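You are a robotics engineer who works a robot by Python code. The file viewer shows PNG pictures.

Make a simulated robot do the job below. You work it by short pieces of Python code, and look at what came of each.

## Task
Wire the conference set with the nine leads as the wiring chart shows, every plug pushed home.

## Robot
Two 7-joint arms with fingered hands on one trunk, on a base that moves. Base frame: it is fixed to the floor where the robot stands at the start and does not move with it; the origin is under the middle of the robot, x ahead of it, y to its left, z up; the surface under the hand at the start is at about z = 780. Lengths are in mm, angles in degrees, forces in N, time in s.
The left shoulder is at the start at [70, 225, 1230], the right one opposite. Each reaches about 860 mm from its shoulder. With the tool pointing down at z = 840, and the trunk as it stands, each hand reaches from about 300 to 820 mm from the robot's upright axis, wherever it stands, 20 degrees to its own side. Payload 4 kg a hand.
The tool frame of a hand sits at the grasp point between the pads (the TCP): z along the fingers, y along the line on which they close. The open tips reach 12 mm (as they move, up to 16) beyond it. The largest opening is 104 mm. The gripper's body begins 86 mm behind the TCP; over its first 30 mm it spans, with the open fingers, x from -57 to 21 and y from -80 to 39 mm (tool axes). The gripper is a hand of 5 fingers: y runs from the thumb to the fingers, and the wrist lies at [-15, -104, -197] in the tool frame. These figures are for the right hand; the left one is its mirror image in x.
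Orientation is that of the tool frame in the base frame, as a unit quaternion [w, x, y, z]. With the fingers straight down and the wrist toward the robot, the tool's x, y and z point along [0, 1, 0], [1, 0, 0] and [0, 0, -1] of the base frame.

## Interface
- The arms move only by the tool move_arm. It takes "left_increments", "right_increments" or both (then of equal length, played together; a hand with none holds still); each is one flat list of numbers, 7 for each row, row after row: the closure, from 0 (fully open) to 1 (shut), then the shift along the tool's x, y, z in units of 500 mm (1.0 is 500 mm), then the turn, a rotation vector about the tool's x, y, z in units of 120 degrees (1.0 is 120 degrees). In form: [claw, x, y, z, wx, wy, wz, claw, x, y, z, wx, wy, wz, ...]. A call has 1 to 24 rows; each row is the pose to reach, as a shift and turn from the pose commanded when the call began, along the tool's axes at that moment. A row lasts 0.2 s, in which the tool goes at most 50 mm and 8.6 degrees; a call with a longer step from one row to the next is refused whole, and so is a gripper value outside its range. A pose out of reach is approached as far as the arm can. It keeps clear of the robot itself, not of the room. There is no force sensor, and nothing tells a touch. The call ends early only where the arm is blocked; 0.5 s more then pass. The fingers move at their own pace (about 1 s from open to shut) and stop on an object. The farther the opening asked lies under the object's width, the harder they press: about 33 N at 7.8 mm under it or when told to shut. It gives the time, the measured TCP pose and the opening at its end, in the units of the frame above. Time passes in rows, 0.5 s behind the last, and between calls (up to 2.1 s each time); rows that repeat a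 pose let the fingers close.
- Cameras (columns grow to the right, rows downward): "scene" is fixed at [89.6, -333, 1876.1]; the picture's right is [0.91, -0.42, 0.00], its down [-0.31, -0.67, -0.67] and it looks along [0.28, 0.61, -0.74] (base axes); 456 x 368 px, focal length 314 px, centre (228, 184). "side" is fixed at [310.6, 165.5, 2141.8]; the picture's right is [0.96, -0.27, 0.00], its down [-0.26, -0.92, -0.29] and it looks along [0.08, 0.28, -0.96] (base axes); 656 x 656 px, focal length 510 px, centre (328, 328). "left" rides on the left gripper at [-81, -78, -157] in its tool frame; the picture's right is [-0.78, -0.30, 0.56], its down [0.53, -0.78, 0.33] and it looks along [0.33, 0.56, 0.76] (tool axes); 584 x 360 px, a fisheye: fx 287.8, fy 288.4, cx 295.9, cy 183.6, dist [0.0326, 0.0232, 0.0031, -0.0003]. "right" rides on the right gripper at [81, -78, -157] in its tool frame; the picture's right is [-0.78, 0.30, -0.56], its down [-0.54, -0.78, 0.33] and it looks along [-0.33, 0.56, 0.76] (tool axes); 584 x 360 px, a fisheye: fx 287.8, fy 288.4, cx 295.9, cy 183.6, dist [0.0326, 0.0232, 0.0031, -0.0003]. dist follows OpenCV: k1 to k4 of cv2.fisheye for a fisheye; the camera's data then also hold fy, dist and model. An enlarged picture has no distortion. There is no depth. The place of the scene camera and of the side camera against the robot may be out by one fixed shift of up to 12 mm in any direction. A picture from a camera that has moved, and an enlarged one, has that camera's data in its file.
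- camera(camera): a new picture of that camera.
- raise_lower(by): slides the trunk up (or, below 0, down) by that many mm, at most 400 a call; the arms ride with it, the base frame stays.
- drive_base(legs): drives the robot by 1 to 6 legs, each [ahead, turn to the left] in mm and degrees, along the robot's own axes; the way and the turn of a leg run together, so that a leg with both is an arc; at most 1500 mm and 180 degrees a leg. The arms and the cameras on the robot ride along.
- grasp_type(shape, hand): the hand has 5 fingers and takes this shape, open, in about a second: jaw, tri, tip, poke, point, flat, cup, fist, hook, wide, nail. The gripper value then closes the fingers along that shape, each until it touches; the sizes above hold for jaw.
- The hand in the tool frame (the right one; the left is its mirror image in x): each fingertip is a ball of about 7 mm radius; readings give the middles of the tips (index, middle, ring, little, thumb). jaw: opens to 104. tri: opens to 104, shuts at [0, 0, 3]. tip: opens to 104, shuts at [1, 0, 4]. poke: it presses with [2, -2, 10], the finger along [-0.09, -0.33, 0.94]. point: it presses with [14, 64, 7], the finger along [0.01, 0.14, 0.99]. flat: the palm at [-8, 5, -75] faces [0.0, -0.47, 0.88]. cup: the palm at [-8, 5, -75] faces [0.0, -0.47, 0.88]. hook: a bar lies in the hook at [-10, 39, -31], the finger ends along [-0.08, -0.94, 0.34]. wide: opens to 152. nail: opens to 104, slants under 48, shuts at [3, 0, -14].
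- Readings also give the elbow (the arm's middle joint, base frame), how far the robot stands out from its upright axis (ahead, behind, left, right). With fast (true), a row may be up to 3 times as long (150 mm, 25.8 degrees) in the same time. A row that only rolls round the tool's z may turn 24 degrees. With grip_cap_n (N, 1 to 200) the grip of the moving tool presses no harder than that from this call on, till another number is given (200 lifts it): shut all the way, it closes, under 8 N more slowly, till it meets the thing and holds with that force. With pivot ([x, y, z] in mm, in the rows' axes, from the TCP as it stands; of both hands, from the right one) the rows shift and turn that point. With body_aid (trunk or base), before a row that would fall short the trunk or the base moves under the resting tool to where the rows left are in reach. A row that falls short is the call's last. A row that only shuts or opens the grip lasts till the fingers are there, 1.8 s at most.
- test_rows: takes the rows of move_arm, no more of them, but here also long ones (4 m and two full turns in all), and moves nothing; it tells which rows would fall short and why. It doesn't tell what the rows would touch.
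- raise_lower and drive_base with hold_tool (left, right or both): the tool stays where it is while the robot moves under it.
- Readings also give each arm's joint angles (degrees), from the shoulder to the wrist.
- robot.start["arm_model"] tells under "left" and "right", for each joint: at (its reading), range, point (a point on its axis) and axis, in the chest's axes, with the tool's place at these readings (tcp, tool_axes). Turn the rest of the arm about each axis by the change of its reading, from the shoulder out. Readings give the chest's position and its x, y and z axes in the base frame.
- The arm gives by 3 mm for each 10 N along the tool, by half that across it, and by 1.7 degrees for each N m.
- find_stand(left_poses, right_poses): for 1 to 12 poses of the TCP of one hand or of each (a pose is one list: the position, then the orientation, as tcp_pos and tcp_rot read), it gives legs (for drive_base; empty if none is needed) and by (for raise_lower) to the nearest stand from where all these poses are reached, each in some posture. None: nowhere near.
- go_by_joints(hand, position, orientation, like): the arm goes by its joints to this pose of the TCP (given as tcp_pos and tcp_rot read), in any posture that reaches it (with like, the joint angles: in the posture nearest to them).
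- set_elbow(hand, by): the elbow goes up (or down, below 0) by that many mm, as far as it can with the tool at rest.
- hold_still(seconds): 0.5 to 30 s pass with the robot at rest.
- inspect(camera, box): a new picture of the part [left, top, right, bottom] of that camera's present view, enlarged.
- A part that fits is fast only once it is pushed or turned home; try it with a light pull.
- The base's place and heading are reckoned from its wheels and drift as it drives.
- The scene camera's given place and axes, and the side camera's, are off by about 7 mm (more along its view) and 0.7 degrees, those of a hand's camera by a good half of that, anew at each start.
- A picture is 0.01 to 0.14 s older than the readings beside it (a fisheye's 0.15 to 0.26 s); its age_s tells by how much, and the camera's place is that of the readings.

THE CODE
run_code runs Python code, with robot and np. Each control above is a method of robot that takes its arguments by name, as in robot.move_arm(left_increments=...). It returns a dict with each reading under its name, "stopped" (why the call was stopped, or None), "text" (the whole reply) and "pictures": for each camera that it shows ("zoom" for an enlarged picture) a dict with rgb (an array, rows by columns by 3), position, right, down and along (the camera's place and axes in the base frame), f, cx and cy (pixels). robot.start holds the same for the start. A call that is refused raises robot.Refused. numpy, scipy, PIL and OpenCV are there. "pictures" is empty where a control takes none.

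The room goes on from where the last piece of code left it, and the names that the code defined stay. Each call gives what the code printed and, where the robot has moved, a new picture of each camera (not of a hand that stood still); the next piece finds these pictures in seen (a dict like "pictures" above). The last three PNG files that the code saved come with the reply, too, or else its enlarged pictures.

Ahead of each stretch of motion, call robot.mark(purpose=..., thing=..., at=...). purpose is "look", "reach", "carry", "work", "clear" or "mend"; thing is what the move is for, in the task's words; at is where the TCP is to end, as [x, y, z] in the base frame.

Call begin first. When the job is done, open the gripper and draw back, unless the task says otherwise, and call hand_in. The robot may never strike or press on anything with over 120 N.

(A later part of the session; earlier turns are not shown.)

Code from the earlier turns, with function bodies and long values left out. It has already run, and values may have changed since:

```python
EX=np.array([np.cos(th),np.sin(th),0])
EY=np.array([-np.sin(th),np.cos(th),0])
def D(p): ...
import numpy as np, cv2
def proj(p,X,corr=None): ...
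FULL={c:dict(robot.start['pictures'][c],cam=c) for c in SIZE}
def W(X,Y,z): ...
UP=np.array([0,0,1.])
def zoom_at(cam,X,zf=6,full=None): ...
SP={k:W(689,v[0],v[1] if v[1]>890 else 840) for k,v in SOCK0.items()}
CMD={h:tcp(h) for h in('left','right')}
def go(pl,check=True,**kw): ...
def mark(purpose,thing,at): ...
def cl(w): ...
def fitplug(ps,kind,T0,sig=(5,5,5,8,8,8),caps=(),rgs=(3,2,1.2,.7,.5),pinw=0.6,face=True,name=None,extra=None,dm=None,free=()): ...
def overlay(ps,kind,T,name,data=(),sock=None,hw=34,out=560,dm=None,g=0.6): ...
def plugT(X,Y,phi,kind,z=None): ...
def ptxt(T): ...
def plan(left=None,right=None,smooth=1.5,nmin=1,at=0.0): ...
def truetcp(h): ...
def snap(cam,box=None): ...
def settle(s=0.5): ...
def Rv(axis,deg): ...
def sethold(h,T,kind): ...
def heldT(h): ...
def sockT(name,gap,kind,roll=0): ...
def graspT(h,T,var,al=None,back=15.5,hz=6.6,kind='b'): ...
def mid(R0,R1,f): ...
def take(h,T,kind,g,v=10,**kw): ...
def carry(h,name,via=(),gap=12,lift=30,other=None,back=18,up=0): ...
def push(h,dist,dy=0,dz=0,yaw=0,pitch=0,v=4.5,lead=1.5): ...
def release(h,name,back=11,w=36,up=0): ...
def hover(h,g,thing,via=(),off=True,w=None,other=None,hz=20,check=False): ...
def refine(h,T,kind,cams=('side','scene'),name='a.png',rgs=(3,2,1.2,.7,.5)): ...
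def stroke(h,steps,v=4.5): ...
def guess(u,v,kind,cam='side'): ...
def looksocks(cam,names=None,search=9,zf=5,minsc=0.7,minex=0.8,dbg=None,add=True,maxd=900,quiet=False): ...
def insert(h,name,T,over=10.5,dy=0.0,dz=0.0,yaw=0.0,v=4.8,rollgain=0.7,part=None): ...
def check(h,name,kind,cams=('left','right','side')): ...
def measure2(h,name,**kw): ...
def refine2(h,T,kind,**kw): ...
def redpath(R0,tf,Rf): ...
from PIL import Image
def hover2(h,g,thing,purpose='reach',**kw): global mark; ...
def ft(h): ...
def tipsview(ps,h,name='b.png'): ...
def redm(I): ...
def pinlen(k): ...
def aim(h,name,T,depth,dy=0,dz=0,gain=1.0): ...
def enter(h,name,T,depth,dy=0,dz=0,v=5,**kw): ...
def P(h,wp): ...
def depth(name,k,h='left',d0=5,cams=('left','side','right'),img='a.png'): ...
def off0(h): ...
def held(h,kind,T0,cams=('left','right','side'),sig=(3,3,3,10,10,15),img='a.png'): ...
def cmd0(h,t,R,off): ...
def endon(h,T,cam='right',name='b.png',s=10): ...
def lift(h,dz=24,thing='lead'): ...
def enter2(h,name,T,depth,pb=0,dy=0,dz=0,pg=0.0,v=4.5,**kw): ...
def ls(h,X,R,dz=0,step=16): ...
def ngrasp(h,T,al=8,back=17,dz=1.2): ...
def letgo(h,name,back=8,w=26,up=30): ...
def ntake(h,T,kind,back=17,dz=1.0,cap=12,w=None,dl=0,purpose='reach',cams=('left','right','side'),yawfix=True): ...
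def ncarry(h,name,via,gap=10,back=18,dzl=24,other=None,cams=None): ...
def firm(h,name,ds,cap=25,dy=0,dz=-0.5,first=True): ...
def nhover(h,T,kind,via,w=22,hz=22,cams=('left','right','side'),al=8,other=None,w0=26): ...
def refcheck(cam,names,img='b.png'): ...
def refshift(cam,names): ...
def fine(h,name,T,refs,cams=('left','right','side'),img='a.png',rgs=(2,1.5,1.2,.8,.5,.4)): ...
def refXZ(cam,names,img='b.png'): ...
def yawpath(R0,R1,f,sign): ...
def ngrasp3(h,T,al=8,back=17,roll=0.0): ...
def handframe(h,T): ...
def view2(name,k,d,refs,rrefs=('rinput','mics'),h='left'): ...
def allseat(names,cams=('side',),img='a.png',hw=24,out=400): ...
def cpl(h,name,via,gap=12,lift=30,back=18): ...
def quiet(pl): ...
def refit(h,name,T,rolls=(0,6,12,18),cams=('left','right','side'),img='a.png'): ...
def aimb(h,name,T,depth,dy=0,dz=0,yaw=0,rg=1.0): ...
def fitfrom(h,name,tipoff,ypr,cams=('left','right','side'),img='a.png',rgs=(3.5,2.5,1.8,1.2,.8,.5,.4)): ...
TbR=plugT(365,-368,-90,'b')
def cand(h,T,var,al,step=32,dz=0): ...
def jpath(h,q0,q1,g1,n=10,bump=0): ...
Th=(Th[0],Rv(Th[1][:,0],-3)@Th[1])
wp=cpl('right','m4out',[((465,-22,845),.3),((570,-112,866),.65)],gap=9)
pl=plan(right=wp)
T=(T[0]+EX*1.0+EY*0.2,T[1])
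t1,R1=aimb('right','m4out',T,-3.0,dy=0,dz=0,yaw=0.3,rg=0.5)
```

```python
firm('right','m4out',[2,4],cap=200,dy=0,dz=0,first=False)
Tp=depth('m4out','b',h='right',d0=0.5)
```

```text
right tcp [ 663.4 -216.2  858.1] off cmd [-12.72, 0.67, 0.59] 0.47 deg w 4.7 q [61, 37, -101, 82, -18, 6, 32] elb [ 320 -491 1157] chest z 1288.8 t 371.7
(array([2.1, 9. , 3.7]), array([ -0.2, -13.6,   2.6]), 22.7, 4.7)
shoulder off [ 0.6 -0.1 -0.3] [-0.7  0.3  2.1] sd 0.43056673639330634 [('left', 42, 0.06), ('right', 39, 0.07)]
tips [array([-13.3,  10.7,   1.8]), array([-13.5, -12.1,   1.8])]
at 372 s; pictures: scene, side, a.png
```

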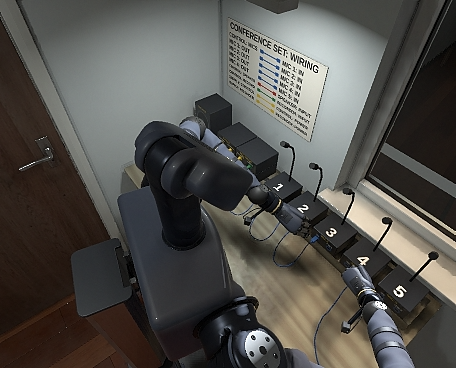

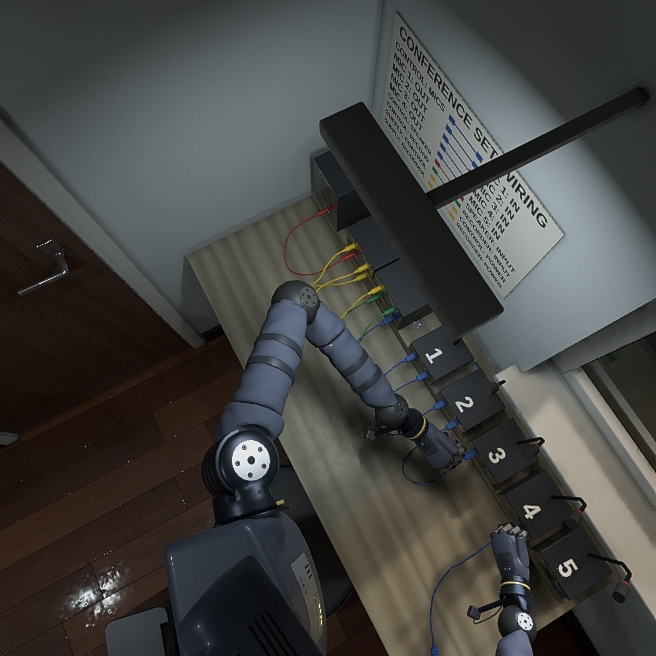

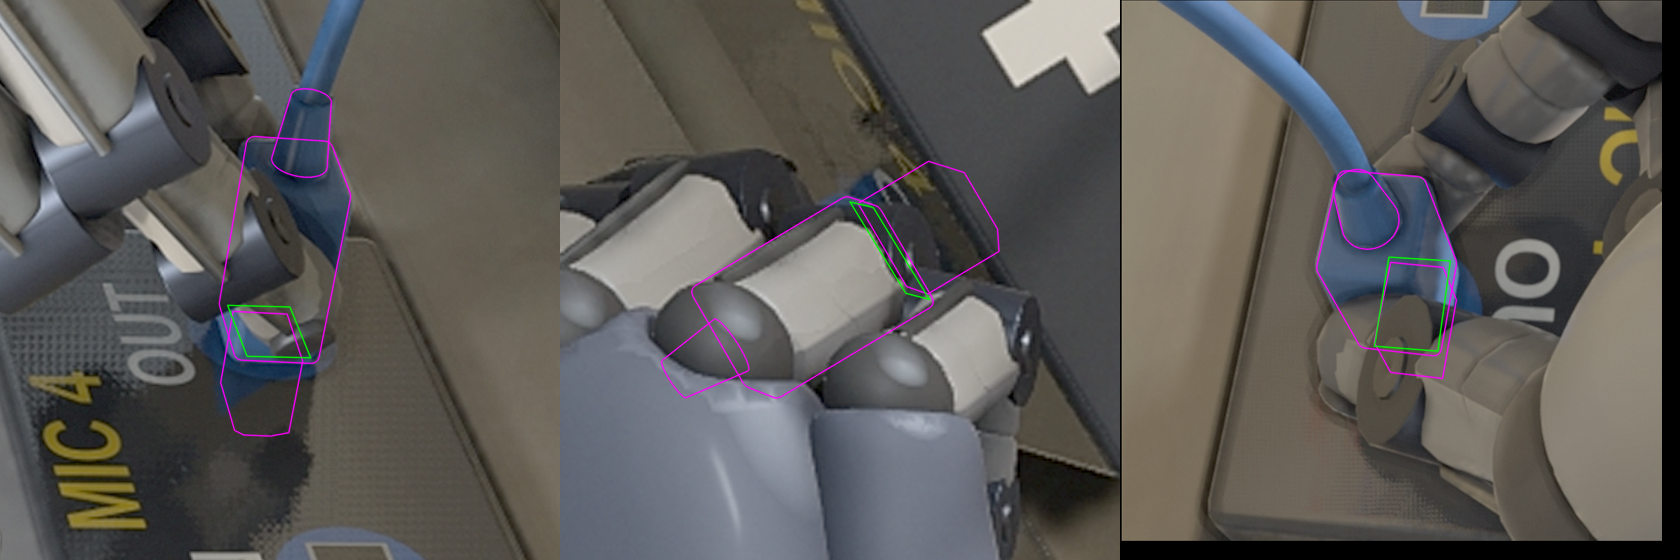

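```python
FULL['scene']=snap('scene')
print(proj(FULL['side'],TbR[0]),proj(FULL['scene'],TbR[0]),proj(FULL['left'],TbR[0]),proj(FULL['right'],TbR[0]))
ps=[zoom_at(c,TbR[0]+EY*15) for c in ('side','scene')]
overlay(ps,'b',TbR,'a.png',hw=50)
```

```text
[438.  660.4] [331.  390.5] [345.7 -95.5] [-984.5  204. ]
at 372 s; pictures: a.png
```

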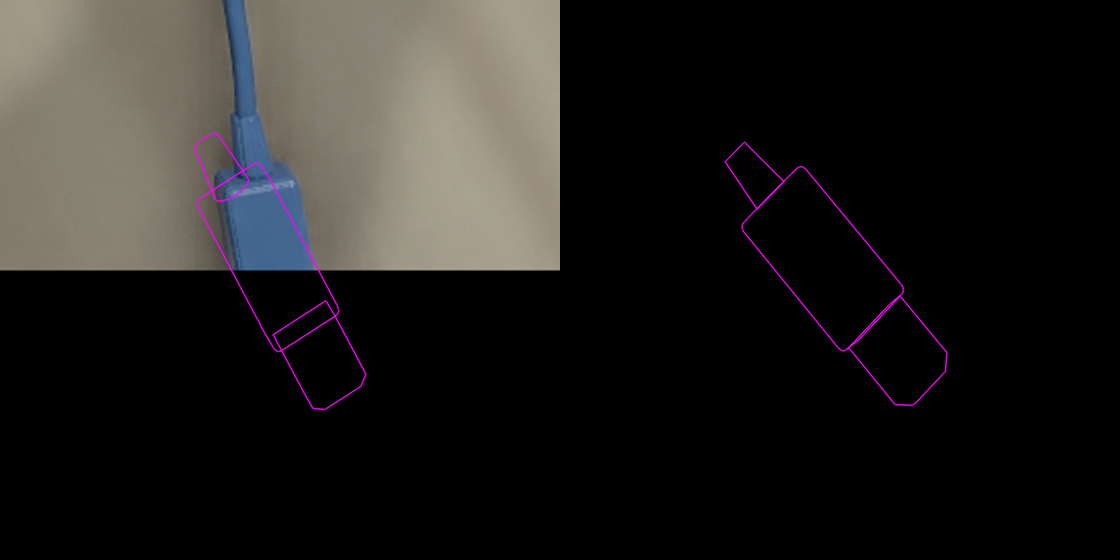

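```python
T0=plugT(366,-368,-107,'b');p=zoom_at('side',T0[0]+EY*20);p['sn']=0.2
TbR,sd,info=fitplug([p],'b',T0,sig=(8,8,0.4,1,1,15),face=False,caps=[],rgs=(5,3,2,1.2,.7,.5));print(ptxt(TbR),sd,info)
overlay([p],'b',TbR,'a.png',hw=50)
for al in (45,38):
    g=cand('right',TbR,'L',al,step=16)
cand('right',sockT('m5in',10,'b'),'L',45,step=16);
```

```text
shoulder [361.92, -379.51, 787.28] yaw/pitch/roll [-109.2, 0.0, 0.6] [0.3 0.4 0.4 0.8 1.  0.8] [('side', 77, 0.09)]
right L 45 tcp [ 368. -363.  790.]    L 399
   -28.0 [ -28   -9   -9  110  112   54 -163] elbow [  -2 -173  994]
   -12.0 [ -25    2  -19  110  118   66 -156] elbow [  -3 -242  983]
   4.0 [ -20   14  -29  110  124   78 -149] elbow [  11 -310  980]
   20.0 [ -12   24  -41  110  132   88 -140] elbow [  42 -372  987]
   36.0 [  -1   33  -57  110  141   98 -131] elbow [  87 -423 1003]
   52.0 [  12   38  -75  110  152  105 -119] elbow [ 142 -459 1025]
   116.0 [  66   19 -144  110 -153  106  -64] elbow [ 374 -420 1150]
   -28.0 [-28  -9  -9 110 -67 -54  16] elbow [  -2 -173  994]
   -12.0 [-25   2 -19 110 -61 -66  23] elbow [  -3 -242  983]
   4.0 [-20  14 -29 110 -55 -78  30] elbow [  11 -310  980]
   20.0 [-12  24 -41 110 -47 -88  39] elbow [  42 -372  987]
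   36.0 [ -1  33 -57 110 -38 -98  48] elbow [  87 -423 1003]
   52.0 [  12   38  -75  110  -27 -105   60] elbow [ 142 -459 1025]
   68.0 [  29   39  -95  110  -14 -110   73] elbow [ 203 -477 1054]
   84.0 [  44   36 -114  110    0 -112   87] elbow [ 265 -477 1086]
   100.0 [  57   29 -131  110   13 -110  102] elbow [ 324 -457 1119]
   116.0 [  66   19 -144  110   26 -106  115] elbow [ 374 -420 1150]
right L 38 tcp [ 368. -363.  790.]    L 382
   -28.0 [ -30  -11   -5  114  122   50 -169] elbow [  -5 -161  999]
   -12.0 [ -28    1  -14  114  125   61 -159] elbow [ -13 -232  987]
   4.0 [ -23   13  -24  114  130   72 -150] elbow [  -3 -303  985]
   20.0 [ -16   24  -35  114  136   82 -140] elbow [  22 -369  992]
   36.0 [  -6   34  -50  114  143   91 -130] elbow [  64 -425 1008]
   52.0 [   7   41  -68  114  152   98 -118] elbow [ 117 -467 1031]
   116.0 [  67   25 -143  114 -160  102  -63] elbow [ 358 -448 1157]
   -28.0 [-30 -11  -5 114 -57 -50  10] elbow [  -5 -161  999]
   -12.0 [-28   1 -14 114 -54 -61  20] elbow [ -13 -232  987]
   4.0 [-23  13 -24 114 -49 -72  29] elbow [  -3 -303  985]
   20.0 [-16  24 -35 114 -43 -82  39] elbow [  22 -369  992]
   36.0 [ -6  34 -50 114 -36 -91  49] elbow [  64 -425 1008]
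   52.0 [  7  41 -68 114 -27 -98  61] elbow [ 117 -467 1031]
   68.0 [  24   43  -89  114  -16 -103   74] elbow [ 178 -491 1060]
   84.0 [  42   41 -110  114   -4 -106   88] elbow [ 241 -496 1092]
   100.0 [  56   34 -128  114    7 -106  102] elbow [ 303 -481 1125]
   116.0 [  67   25 -143  114   19 -102  116] elbow [ 358 -448 1157]
right L 45 tcp [ 638. -302.  857.]    L 510
   -28.0 [  22  -14   31   81 -145   92   36] elbow [ 271 -221  996]
   -12.0 [  17   -4   17   81 -134   85   44] elbow [ 242 -264  981]
   4.0 [  15    5    5   81 -123   77   51] elbow [ 220 -314  978]
   20.0 [  15   15   -6   81 -112   67   56] elbow [ 206 -365  987]
   36.0 [  18   25  -20   81 -102   57   60] elbow [ 202 -415 1008]
   52.0 [ 23  34 -35  81 -92  46  62] elbow [ 207 -458 1039]
   68.0 [ 32  41 -53  81 -79  36  60] elbow [ 221 -493 1078]
   84.0 [ 45  45 -74  81 -61  25  53] elbow [ 244 -516 1121]
   100.0 [ 59  46 -97  81 -30  18  33] elbow [ 272 -526 1166]
   116.0 [  73   43 -119   81   15   16   -2] elbow [ 305 -521 1208]
   132.0 [  83   37 -138   81   52   22  -29] elbow [ 340 -503 1245]
   -28.0 [  22  -14   31   81   34  -92 -143] elbow [ 271 -221  996]
   -12.0 [  17   -4   17   81   45  -85 -135] elbow [ 242 -264  981]
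   4.0 [  15    5    5   81   56  -77 -128] elbow [ 220 -314  978]
   20.0 [  15   15   -6   81   67  -67 -123] elbow [ 206 -365  987]
   36.0 [  18   25  -20   81   77  -57 -119] elbow [ 202 -415 1008]
   52.0 [  23   34  -35   81   88  -46 -117] elbow [ 207 -458 1039]
   68.0 [  32   41  -53   81  100  -36 -119] elbow [ 221 -493 1078]
   84.0 [  45   45  -74   81  118  -25 -126] elbow [ 244 -516 1121]
   100.0 [  59   46  -97   81  149  -18 -146] elbow [ 272 -526 1166]
   132.0 [  83   37 -138   81 -127  -22  150] elbow [ 340 -503 1245]
at 372 s; pictures: a.png
```

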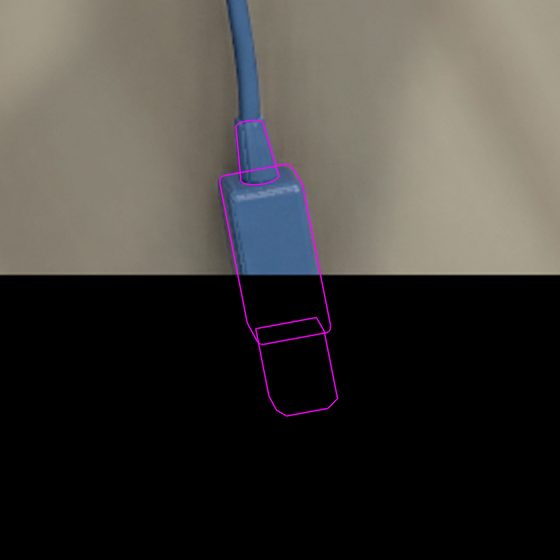

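```python
release('right','m4out',back=13,w=32)
gR=graspT('right',TbR,'L',al=43,back=15.5,hz=6.6)
t0,R0=CMD['right'];gh=(gR[0]+UP*24+EX*0.5,gR[1])
wp=[(t0-EX*10+UP*36,R0,cl(32)),(W(560,-262,905),mid(R0,gh[1],.3),cl(32)),(W(440,-335,880),mid(R0,gh[1],.72),cl(32)),(gh[0]+UP*26+EX*10,mid(R0,gh[1],.96),cl(32)),(*gh,cl(32),14)]
pl=plan(right=wp);ok=quiet(pl);print(len(pl['right'][0]),ok)
if ok[0]:
    mark('reach','blue lead',gh[0]);go(pl);settle()
    for c in ('left','right','side','scene'): FULL[c]=snap(c)
    allseat(['m3in','m4out'],img='b.png')
    TbR=held('right','b',TbR,sig=(3,3,0.7,2,2,15),cams=('right','side'))
```

```text
right tcp [ 663.5 -216.   859.6] off cmd [0.42, 0.85, 2.09] 0.36 deg w 34.9 q [60, 38, -100, 83, -19, 5, 31] elb [ 317 -494 1151] chest z 1291.4 t 373.6
18 (True, '')
right tcp [ 367.3 -362.6  814.8] off cmd [-1.25, 1.04, 0.44] 0.33 deg w 34.9 q [28, 42, -93, 116, -16, -112, 72] elb [ 200 -488 1063] chest z 1289.3 t 377.6
m3in [ 1.3 -0.   0. ] [-0.1 -0.   1.1] [('side', 32, 0.03)]
m4out [ 0.1  0.3 -0. ] [-2.5  0.3  2.8] [('side', 83, 0.09)]
shoulder [358.38, -376.65, 786.98] yaw/pitch/roll [-109.9, -0.6, 0.6] [1.1 0.6 0.5 0.9 0.4 0.6] [('right', 132, 0.06)]
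tips in plug [[-14.5, 27.2, 24.1], [-11.5, -20.3, 25.3]]
at 378 s; pictures: scene, right, side, b.png, a.png
```

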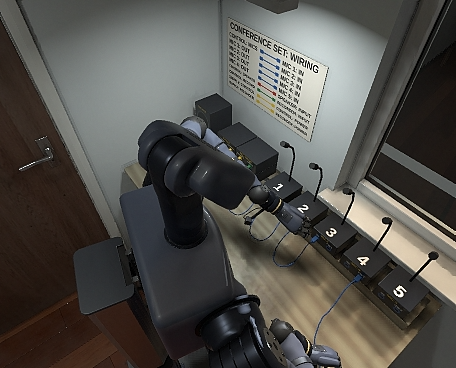

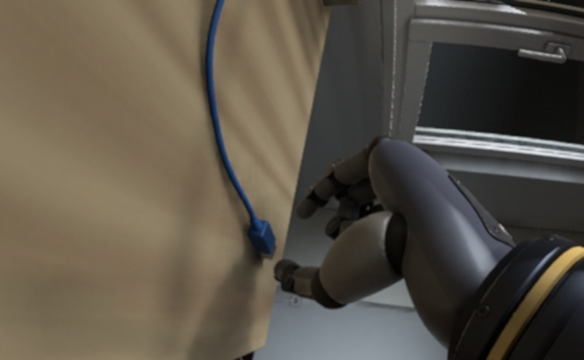

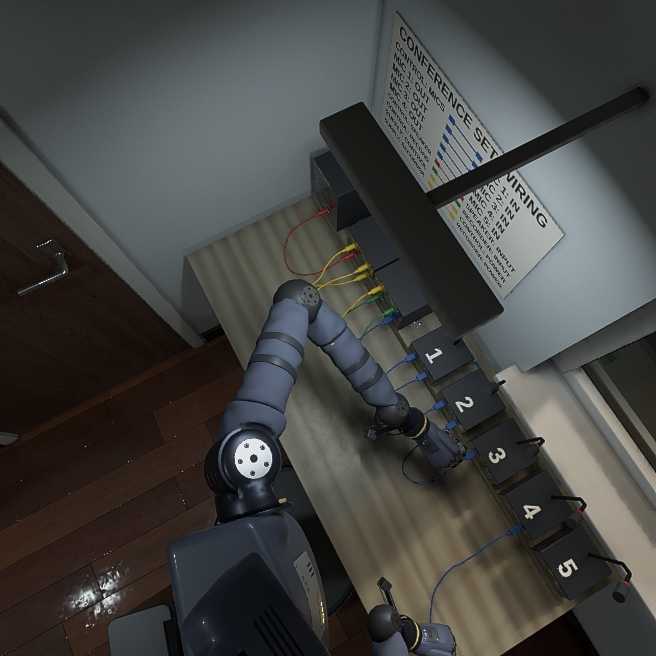

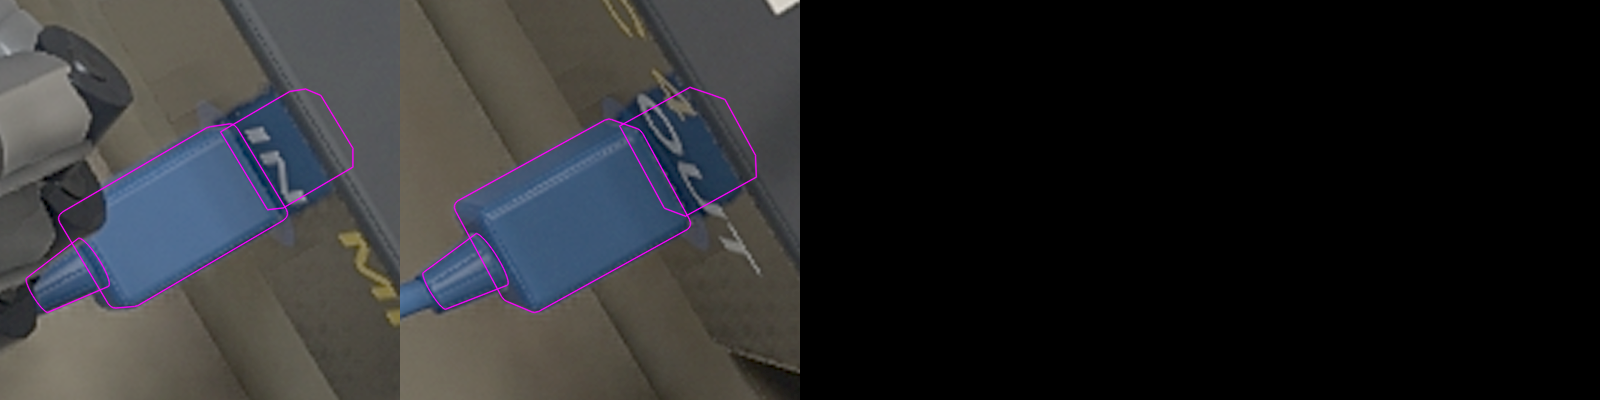

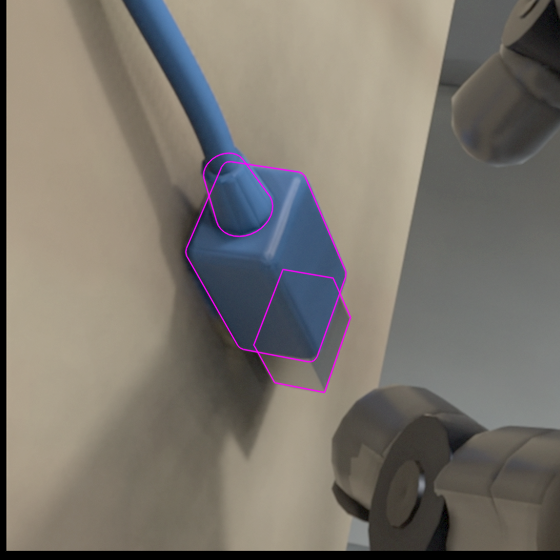

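```python
TbR=(TbR[0]+TbR[1][:,0]*1.3+TbR[1][:,1]*0.6,TbR[1])
g=graspT('right',TbR,'L',al=43,back=15.5,hz=6.6)
t,R=truetcp('right');print(D(g[0]-t))
mark('reach','blue lead',g[0])
take('right',TbR,'b',g,grip_cap_n=16);settle();print(ft('right'))
Th=held('right','b',heldT('right'),sig=(1.5,1.5,0.7,3,3,8),cams=('right',));sethold('right',Th,'b')
```

```text
[ -1.8   1.4 -24.4]
right tcp [ 366.9 -361.5  792.5] off cmd [0.17, 0.74, 2.58] 0.33 deg w 12.7 q [28, 41, -94, 112, -15, -110, 75] elb [ 200 -481 1053] chest z 1289.5 t 380.6
tips in plug [[-16.7, 12.2, 2.7], [-14.0, -13.6, 3.1]]
(array([ 1.3, 11.6,  3. ]), array([ -0.9, -15.3,   3. ]), 27.0, 12.0)
shoulder [357.76, -377.56, 787.08] yaw/pitch/roll [-109.8, -0.2, 2.2] [1.3 0.9 0.5 1.7 1.6 2.7] [('right', 46, 0.06)]
tips in plug [[-16.3, 14.3, 1.9], [-13.8, -12.5, 3.3]]
at 381 s; pictures: scene, right, side, a.png
```

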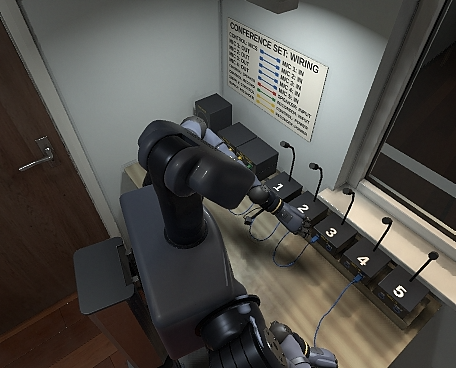

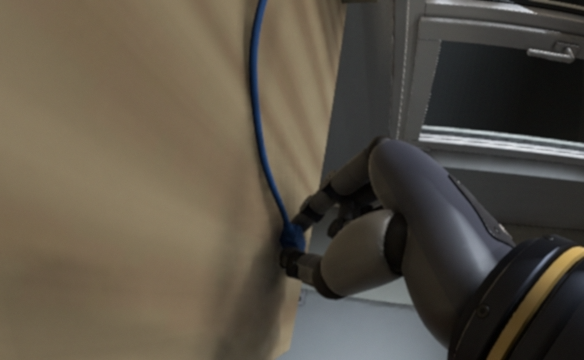

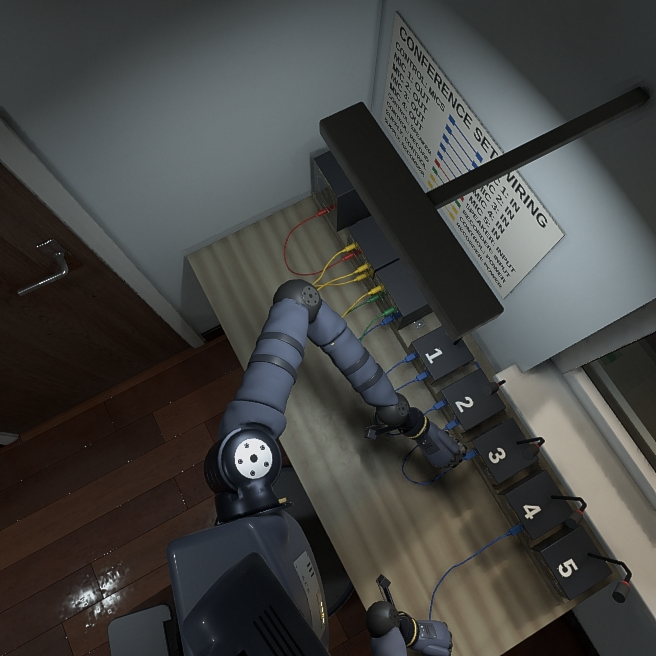

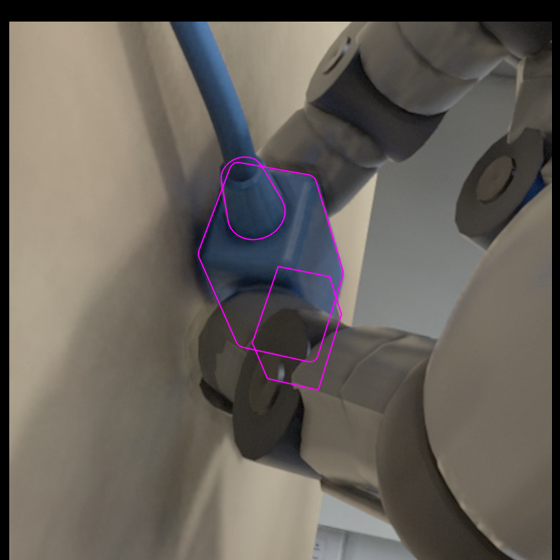

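```python
mark('carry','blue lead',SP['m5in']-EX*40)
t0,R0=CMD['right']
go(P('right',[(t0+UP*2,R0,1.0),(t0+UP*6,R0,1.0),(t0+UP*14,R0,1.0)]),grip_cap_n=18);print(ft('right'))
Th=held('right','b',heldT('right'),sig=(1.5,1.5,2,4,4,8),cams=('right',))
```

```text
right tcp [ 367.9 -362.   804.9] off cmd [1.17, 0.21, 0.98] 0.20 deg w 13.0 q [28, 42, -94, 114, -15, -111, 74] elb [ 203 -485 1062] chest z 1289.6 t 382.2
(array([ 1.3, 11.6,  3. ]), array([ -0.4, -14.9,   3.2]), 26.6, 13.0)
shoulder [359.01, -377.27, 799.7] yaw/pitch/roll [-109.4, -0.9, 2.7] [1.1 1.1 0.8 1.5 1.8 2.8] [('right', 50, 0.05)]
tips in plug [[-15.4, 14.4, 1.5], [-13.3, -12.0, 2.7]]
at 382 s; pictures: scene, right, side, a.png
```

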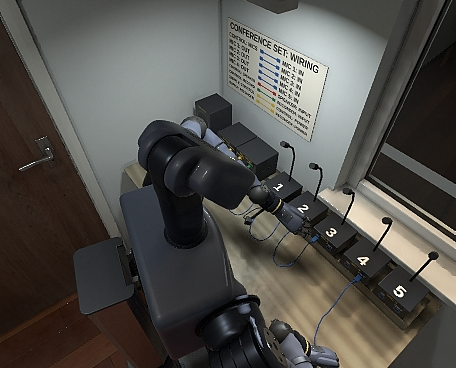

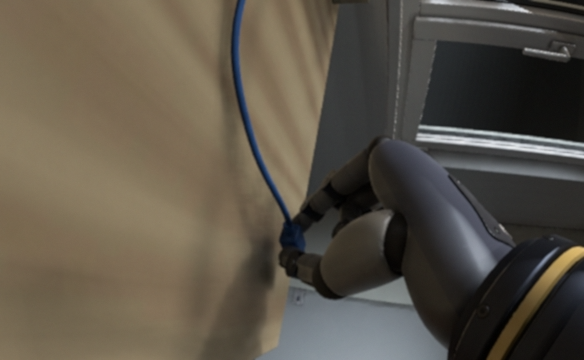

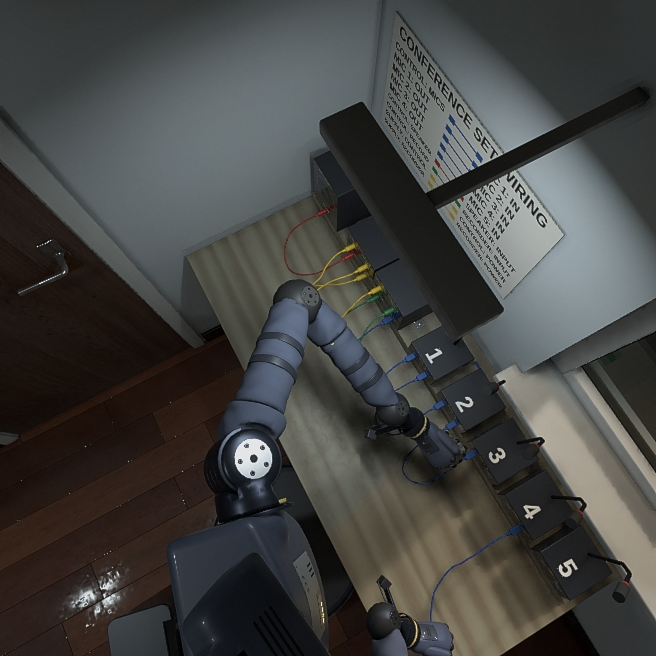

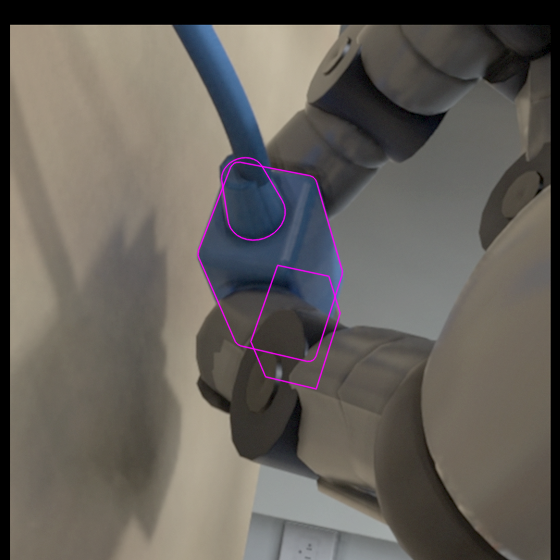

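```python
sethold('right',Th,'b')
wp=cpl('right','m5in',[((455,-372,842),.4),((560,-335,862),.78)],gap=9,lift=14)
pl=plan(right=wp);ok=quiet(pl);print(len(pl['right'][0]),ok)
if ok[0]:
    mark('carry','blue lead',wp[-1][0])
    go(pl);print(ft('right'))
    T=measure2('right','m5in')[0]
```

```text
18 (True, '')
right tcp [ 640.4 -297.9  858.4] off cmd [0.18, 0.84, 1.42] 0.23 deg w 13.4 q [67, 46, -107, 84, -24, 13, 32] elb [ 294 -526 1189] chest z 1289.2 t 386.3
(array([ 1.3, 11.6,  3. ]), array([  1.7, -14.5,   2.2]), 26.1, 13.4)
left 2 [0.6, 0.11, -0.23, 0.02, 0.06, 0.01] | right 3 [0.33, -0.55, 1.6, 0.02, -0.0, -0.01] | 
tip off socket (X,Y,z) [-7.52, 2.93, 0.49]  yaw/pitch/roll [-1.2, 2.4, 0.2] sd [0.3, 0.4, 0.5, 0.8, 0.3, 0.9] [('left', 119, 0.11), ('right', 43, 0.08), ('side', 25, 0.17)] [[1.5, 0.7, -0.1], [-0.2, 0.1, -0.0], [-0.0, -0.0, 0.0]]
moved in hand [0.4, 0.4, -0.5] [0.0, -2.2, -1.2] tips in plug [[-16.0, 13.7, 2.6], [-14.6, -11.6, 3.5]]
at 387 s; pictures: scene, right, side, a.png
```

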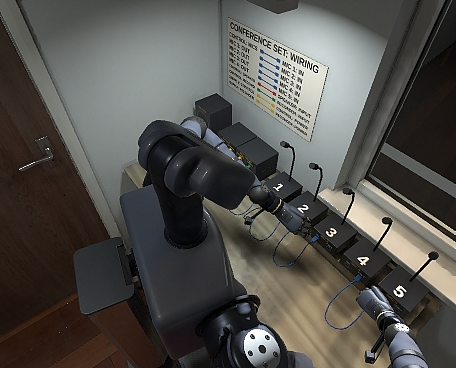

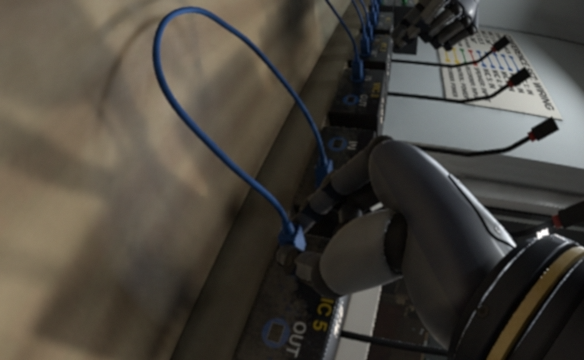

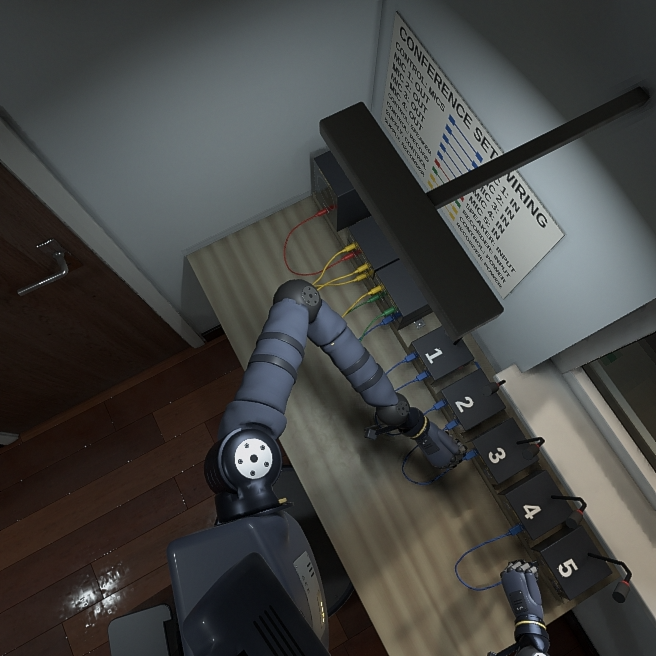

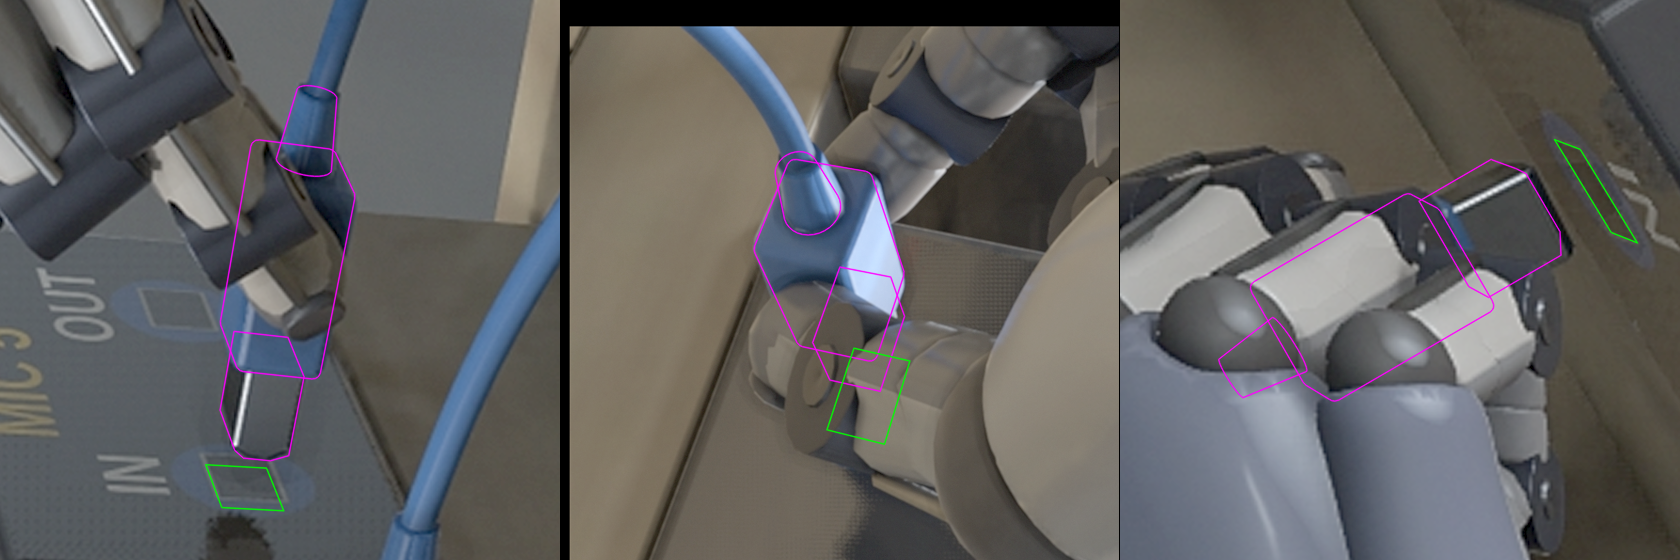

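```python
T=(T[0]+EX*1.0-EY*0.3,T[1])
t1,R1=aimb('right','m5in',T,-3.0,dy=0,dz=0,yaw=0.3,rg=0.5)
mark('work','blue lead',t1+EX*27)
go(P('right',[(t1,R1,1.0),(t1+EX*1.5,R1,1.0),(t1+EX*4,R1,1.0),(t1+EX*7,R1,1.0),(t1+EX*10,R1,1.0)]))
print(ft('right'))
Tp=depth('m5in','b',h='right',d0=8)
```

```text
right tcp [ 651.6 -302.1  860. ] off cmd [-2.25, 0.11, 2.14] 0.29 deg w 12.3 q [70, 43, -110, 80, -24, 18, 34] elb [ 307 -520 1198] chest z 1289.8 t 388.2
(array([ 0.5, 10. ,  2.5]), array([ -0.7, -14.5,   3.1]), 24.5, 12.3)
shoulder off [-9.3  0.7  0.3] [ 4.6 -0.1 -2.4] sd 0.3934437087862787 [('left', 99, 0.06), ('right', 42, 0.06)]
tips [array([-15.1,  12.1,   4.5]), array([-14.4, -12.5,   4. ])]
at 388 s; pictures: scene, right, side, a.png
```

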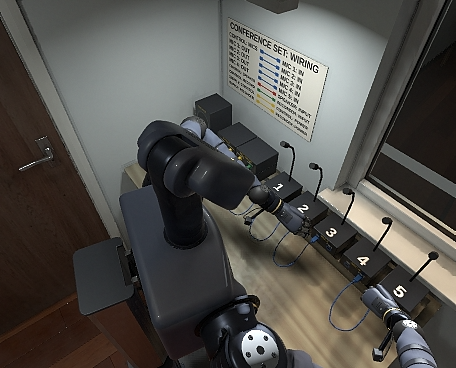

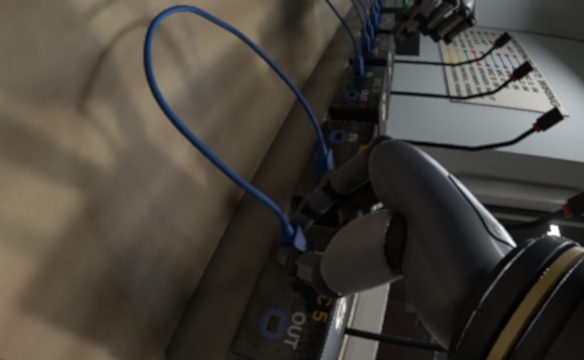

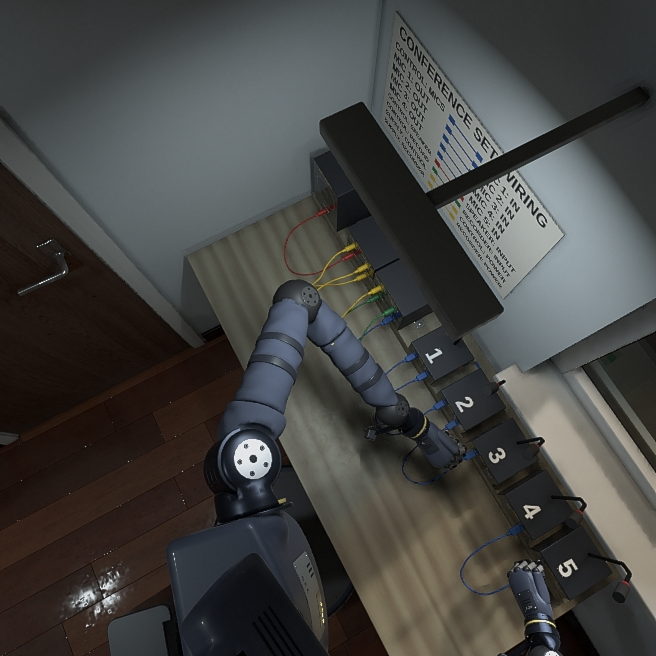

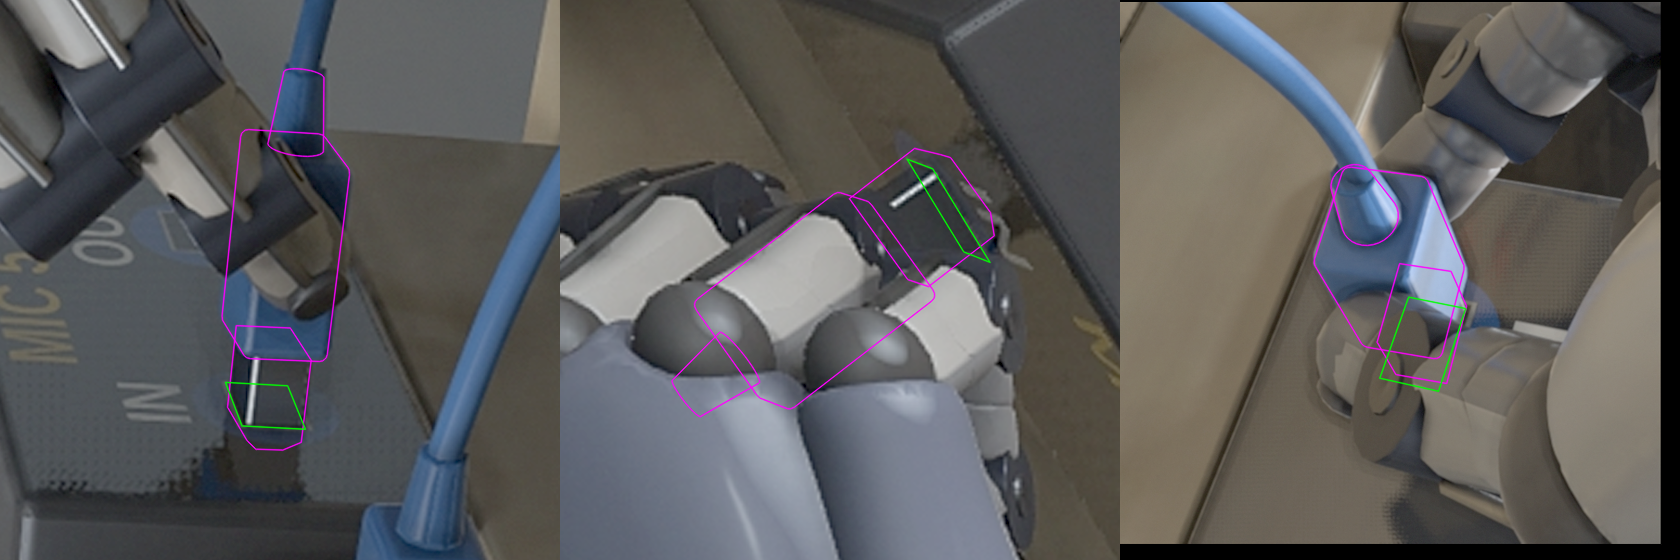

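```python
firm('right','m5in',[4,8.5,13,17,20],cap=200,dy=1.2,dz=-0.3)
Tp=depth('m5in','b',h='right',d0=0.5)
```

```text
right tcp [ 663.  -302.2  859.1] off cmd [-10.89, -1.2, 1.54] 0.46 deg w 10.2 q [70, 41, -109, 76, -24, 20, 35] elb [ 319 -510 1196] chest z 1290.3 t 389.9
(array([ 0.5, 10. ,  2.5]), array([  2.2, -12.7,   2.5]), 22.8, 10.2)
shoulder off [ 0.3 -0.3 -0.6] [-0.8  0.  -1.8] sd 0.4199558777773711 [('left', 40, 0.04), ('right', 36, 0.09)]
tips [array([-14.5,  11.5,   4.4]), array([-14.1, -11.2,   2.6])]
at 390 s; pictures: scene, right, side, a.png
```

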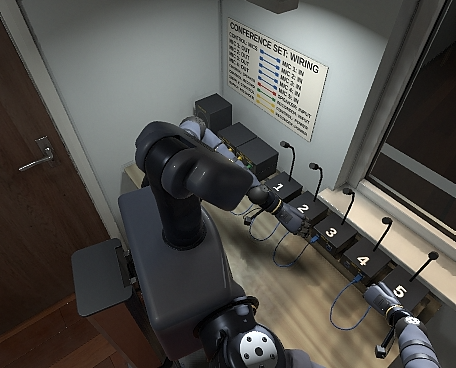

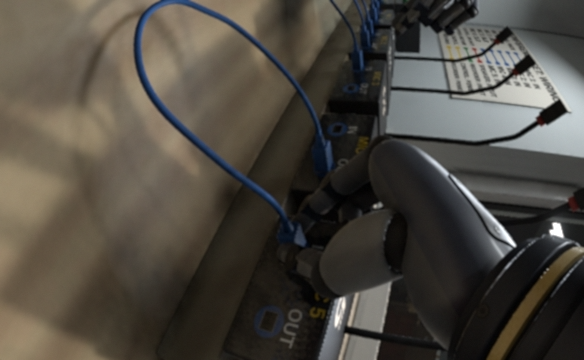

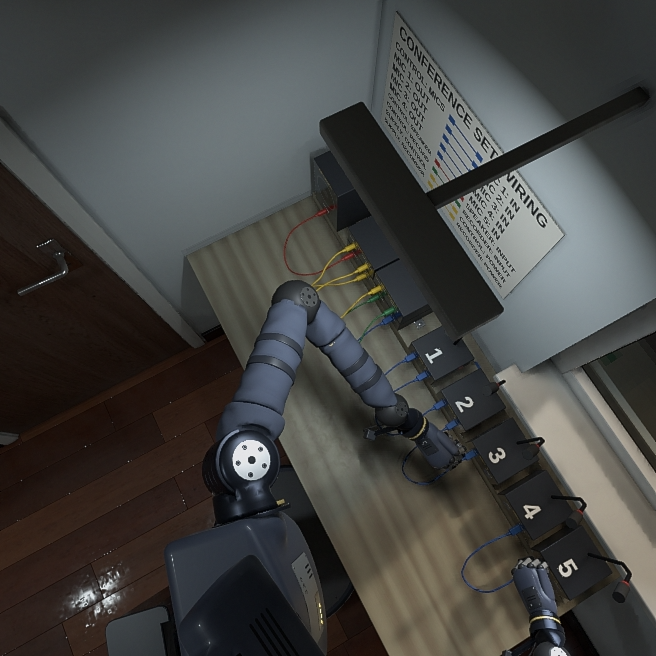

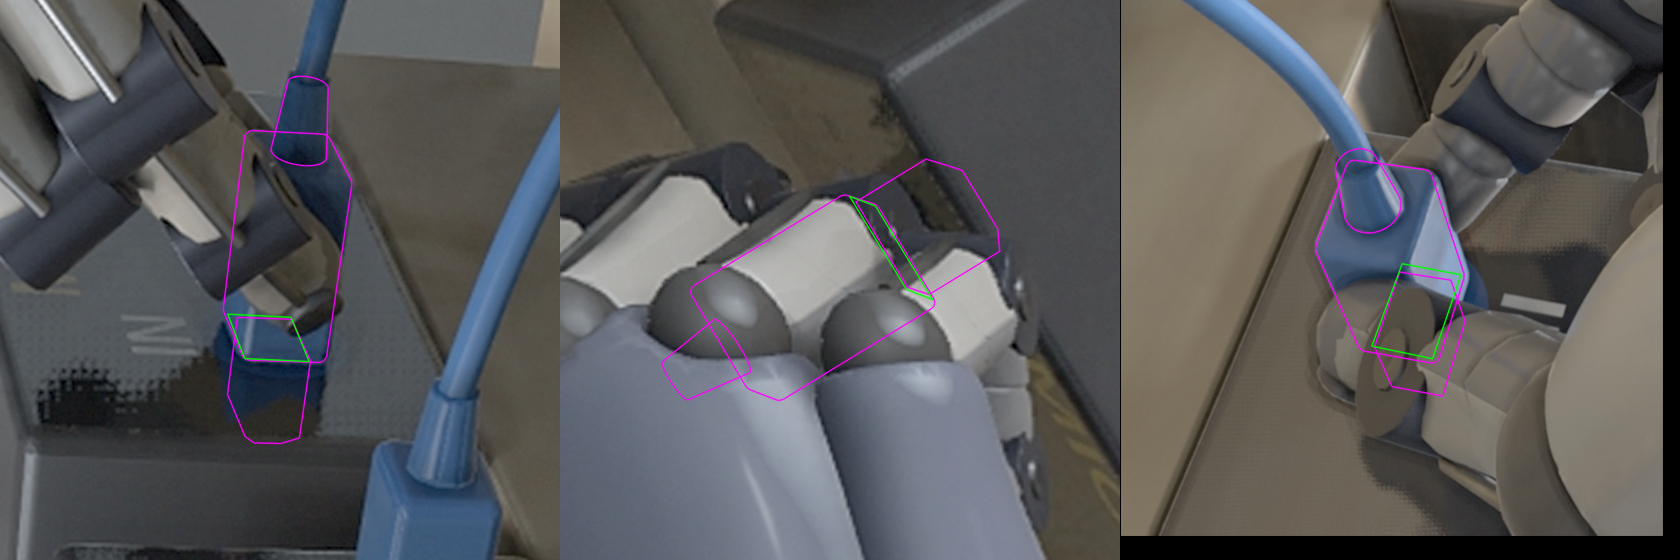

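```python
for c in ('side','scene'): FULL[c]=snap(c)
def big(cam,box,name,g=0.6,s=2):
    p=snap(cam,box);im=(255*(p['rgb']/255.)**g).astype(np.uint8)
    Image.fromarray(im).resize((im.shape[1]*s,im.shape[0]*s),Image.LANCZOS).save(name);return p
pa=big('side',[400,280,510,390],'a.png')
pb=big('scene',[255,135,331,196],'b.png',s=3)
pc=big('side',[280,130,520,400],'c.png')
```

```text
at 390 s; pictures: a.png, b.png, c.png
```

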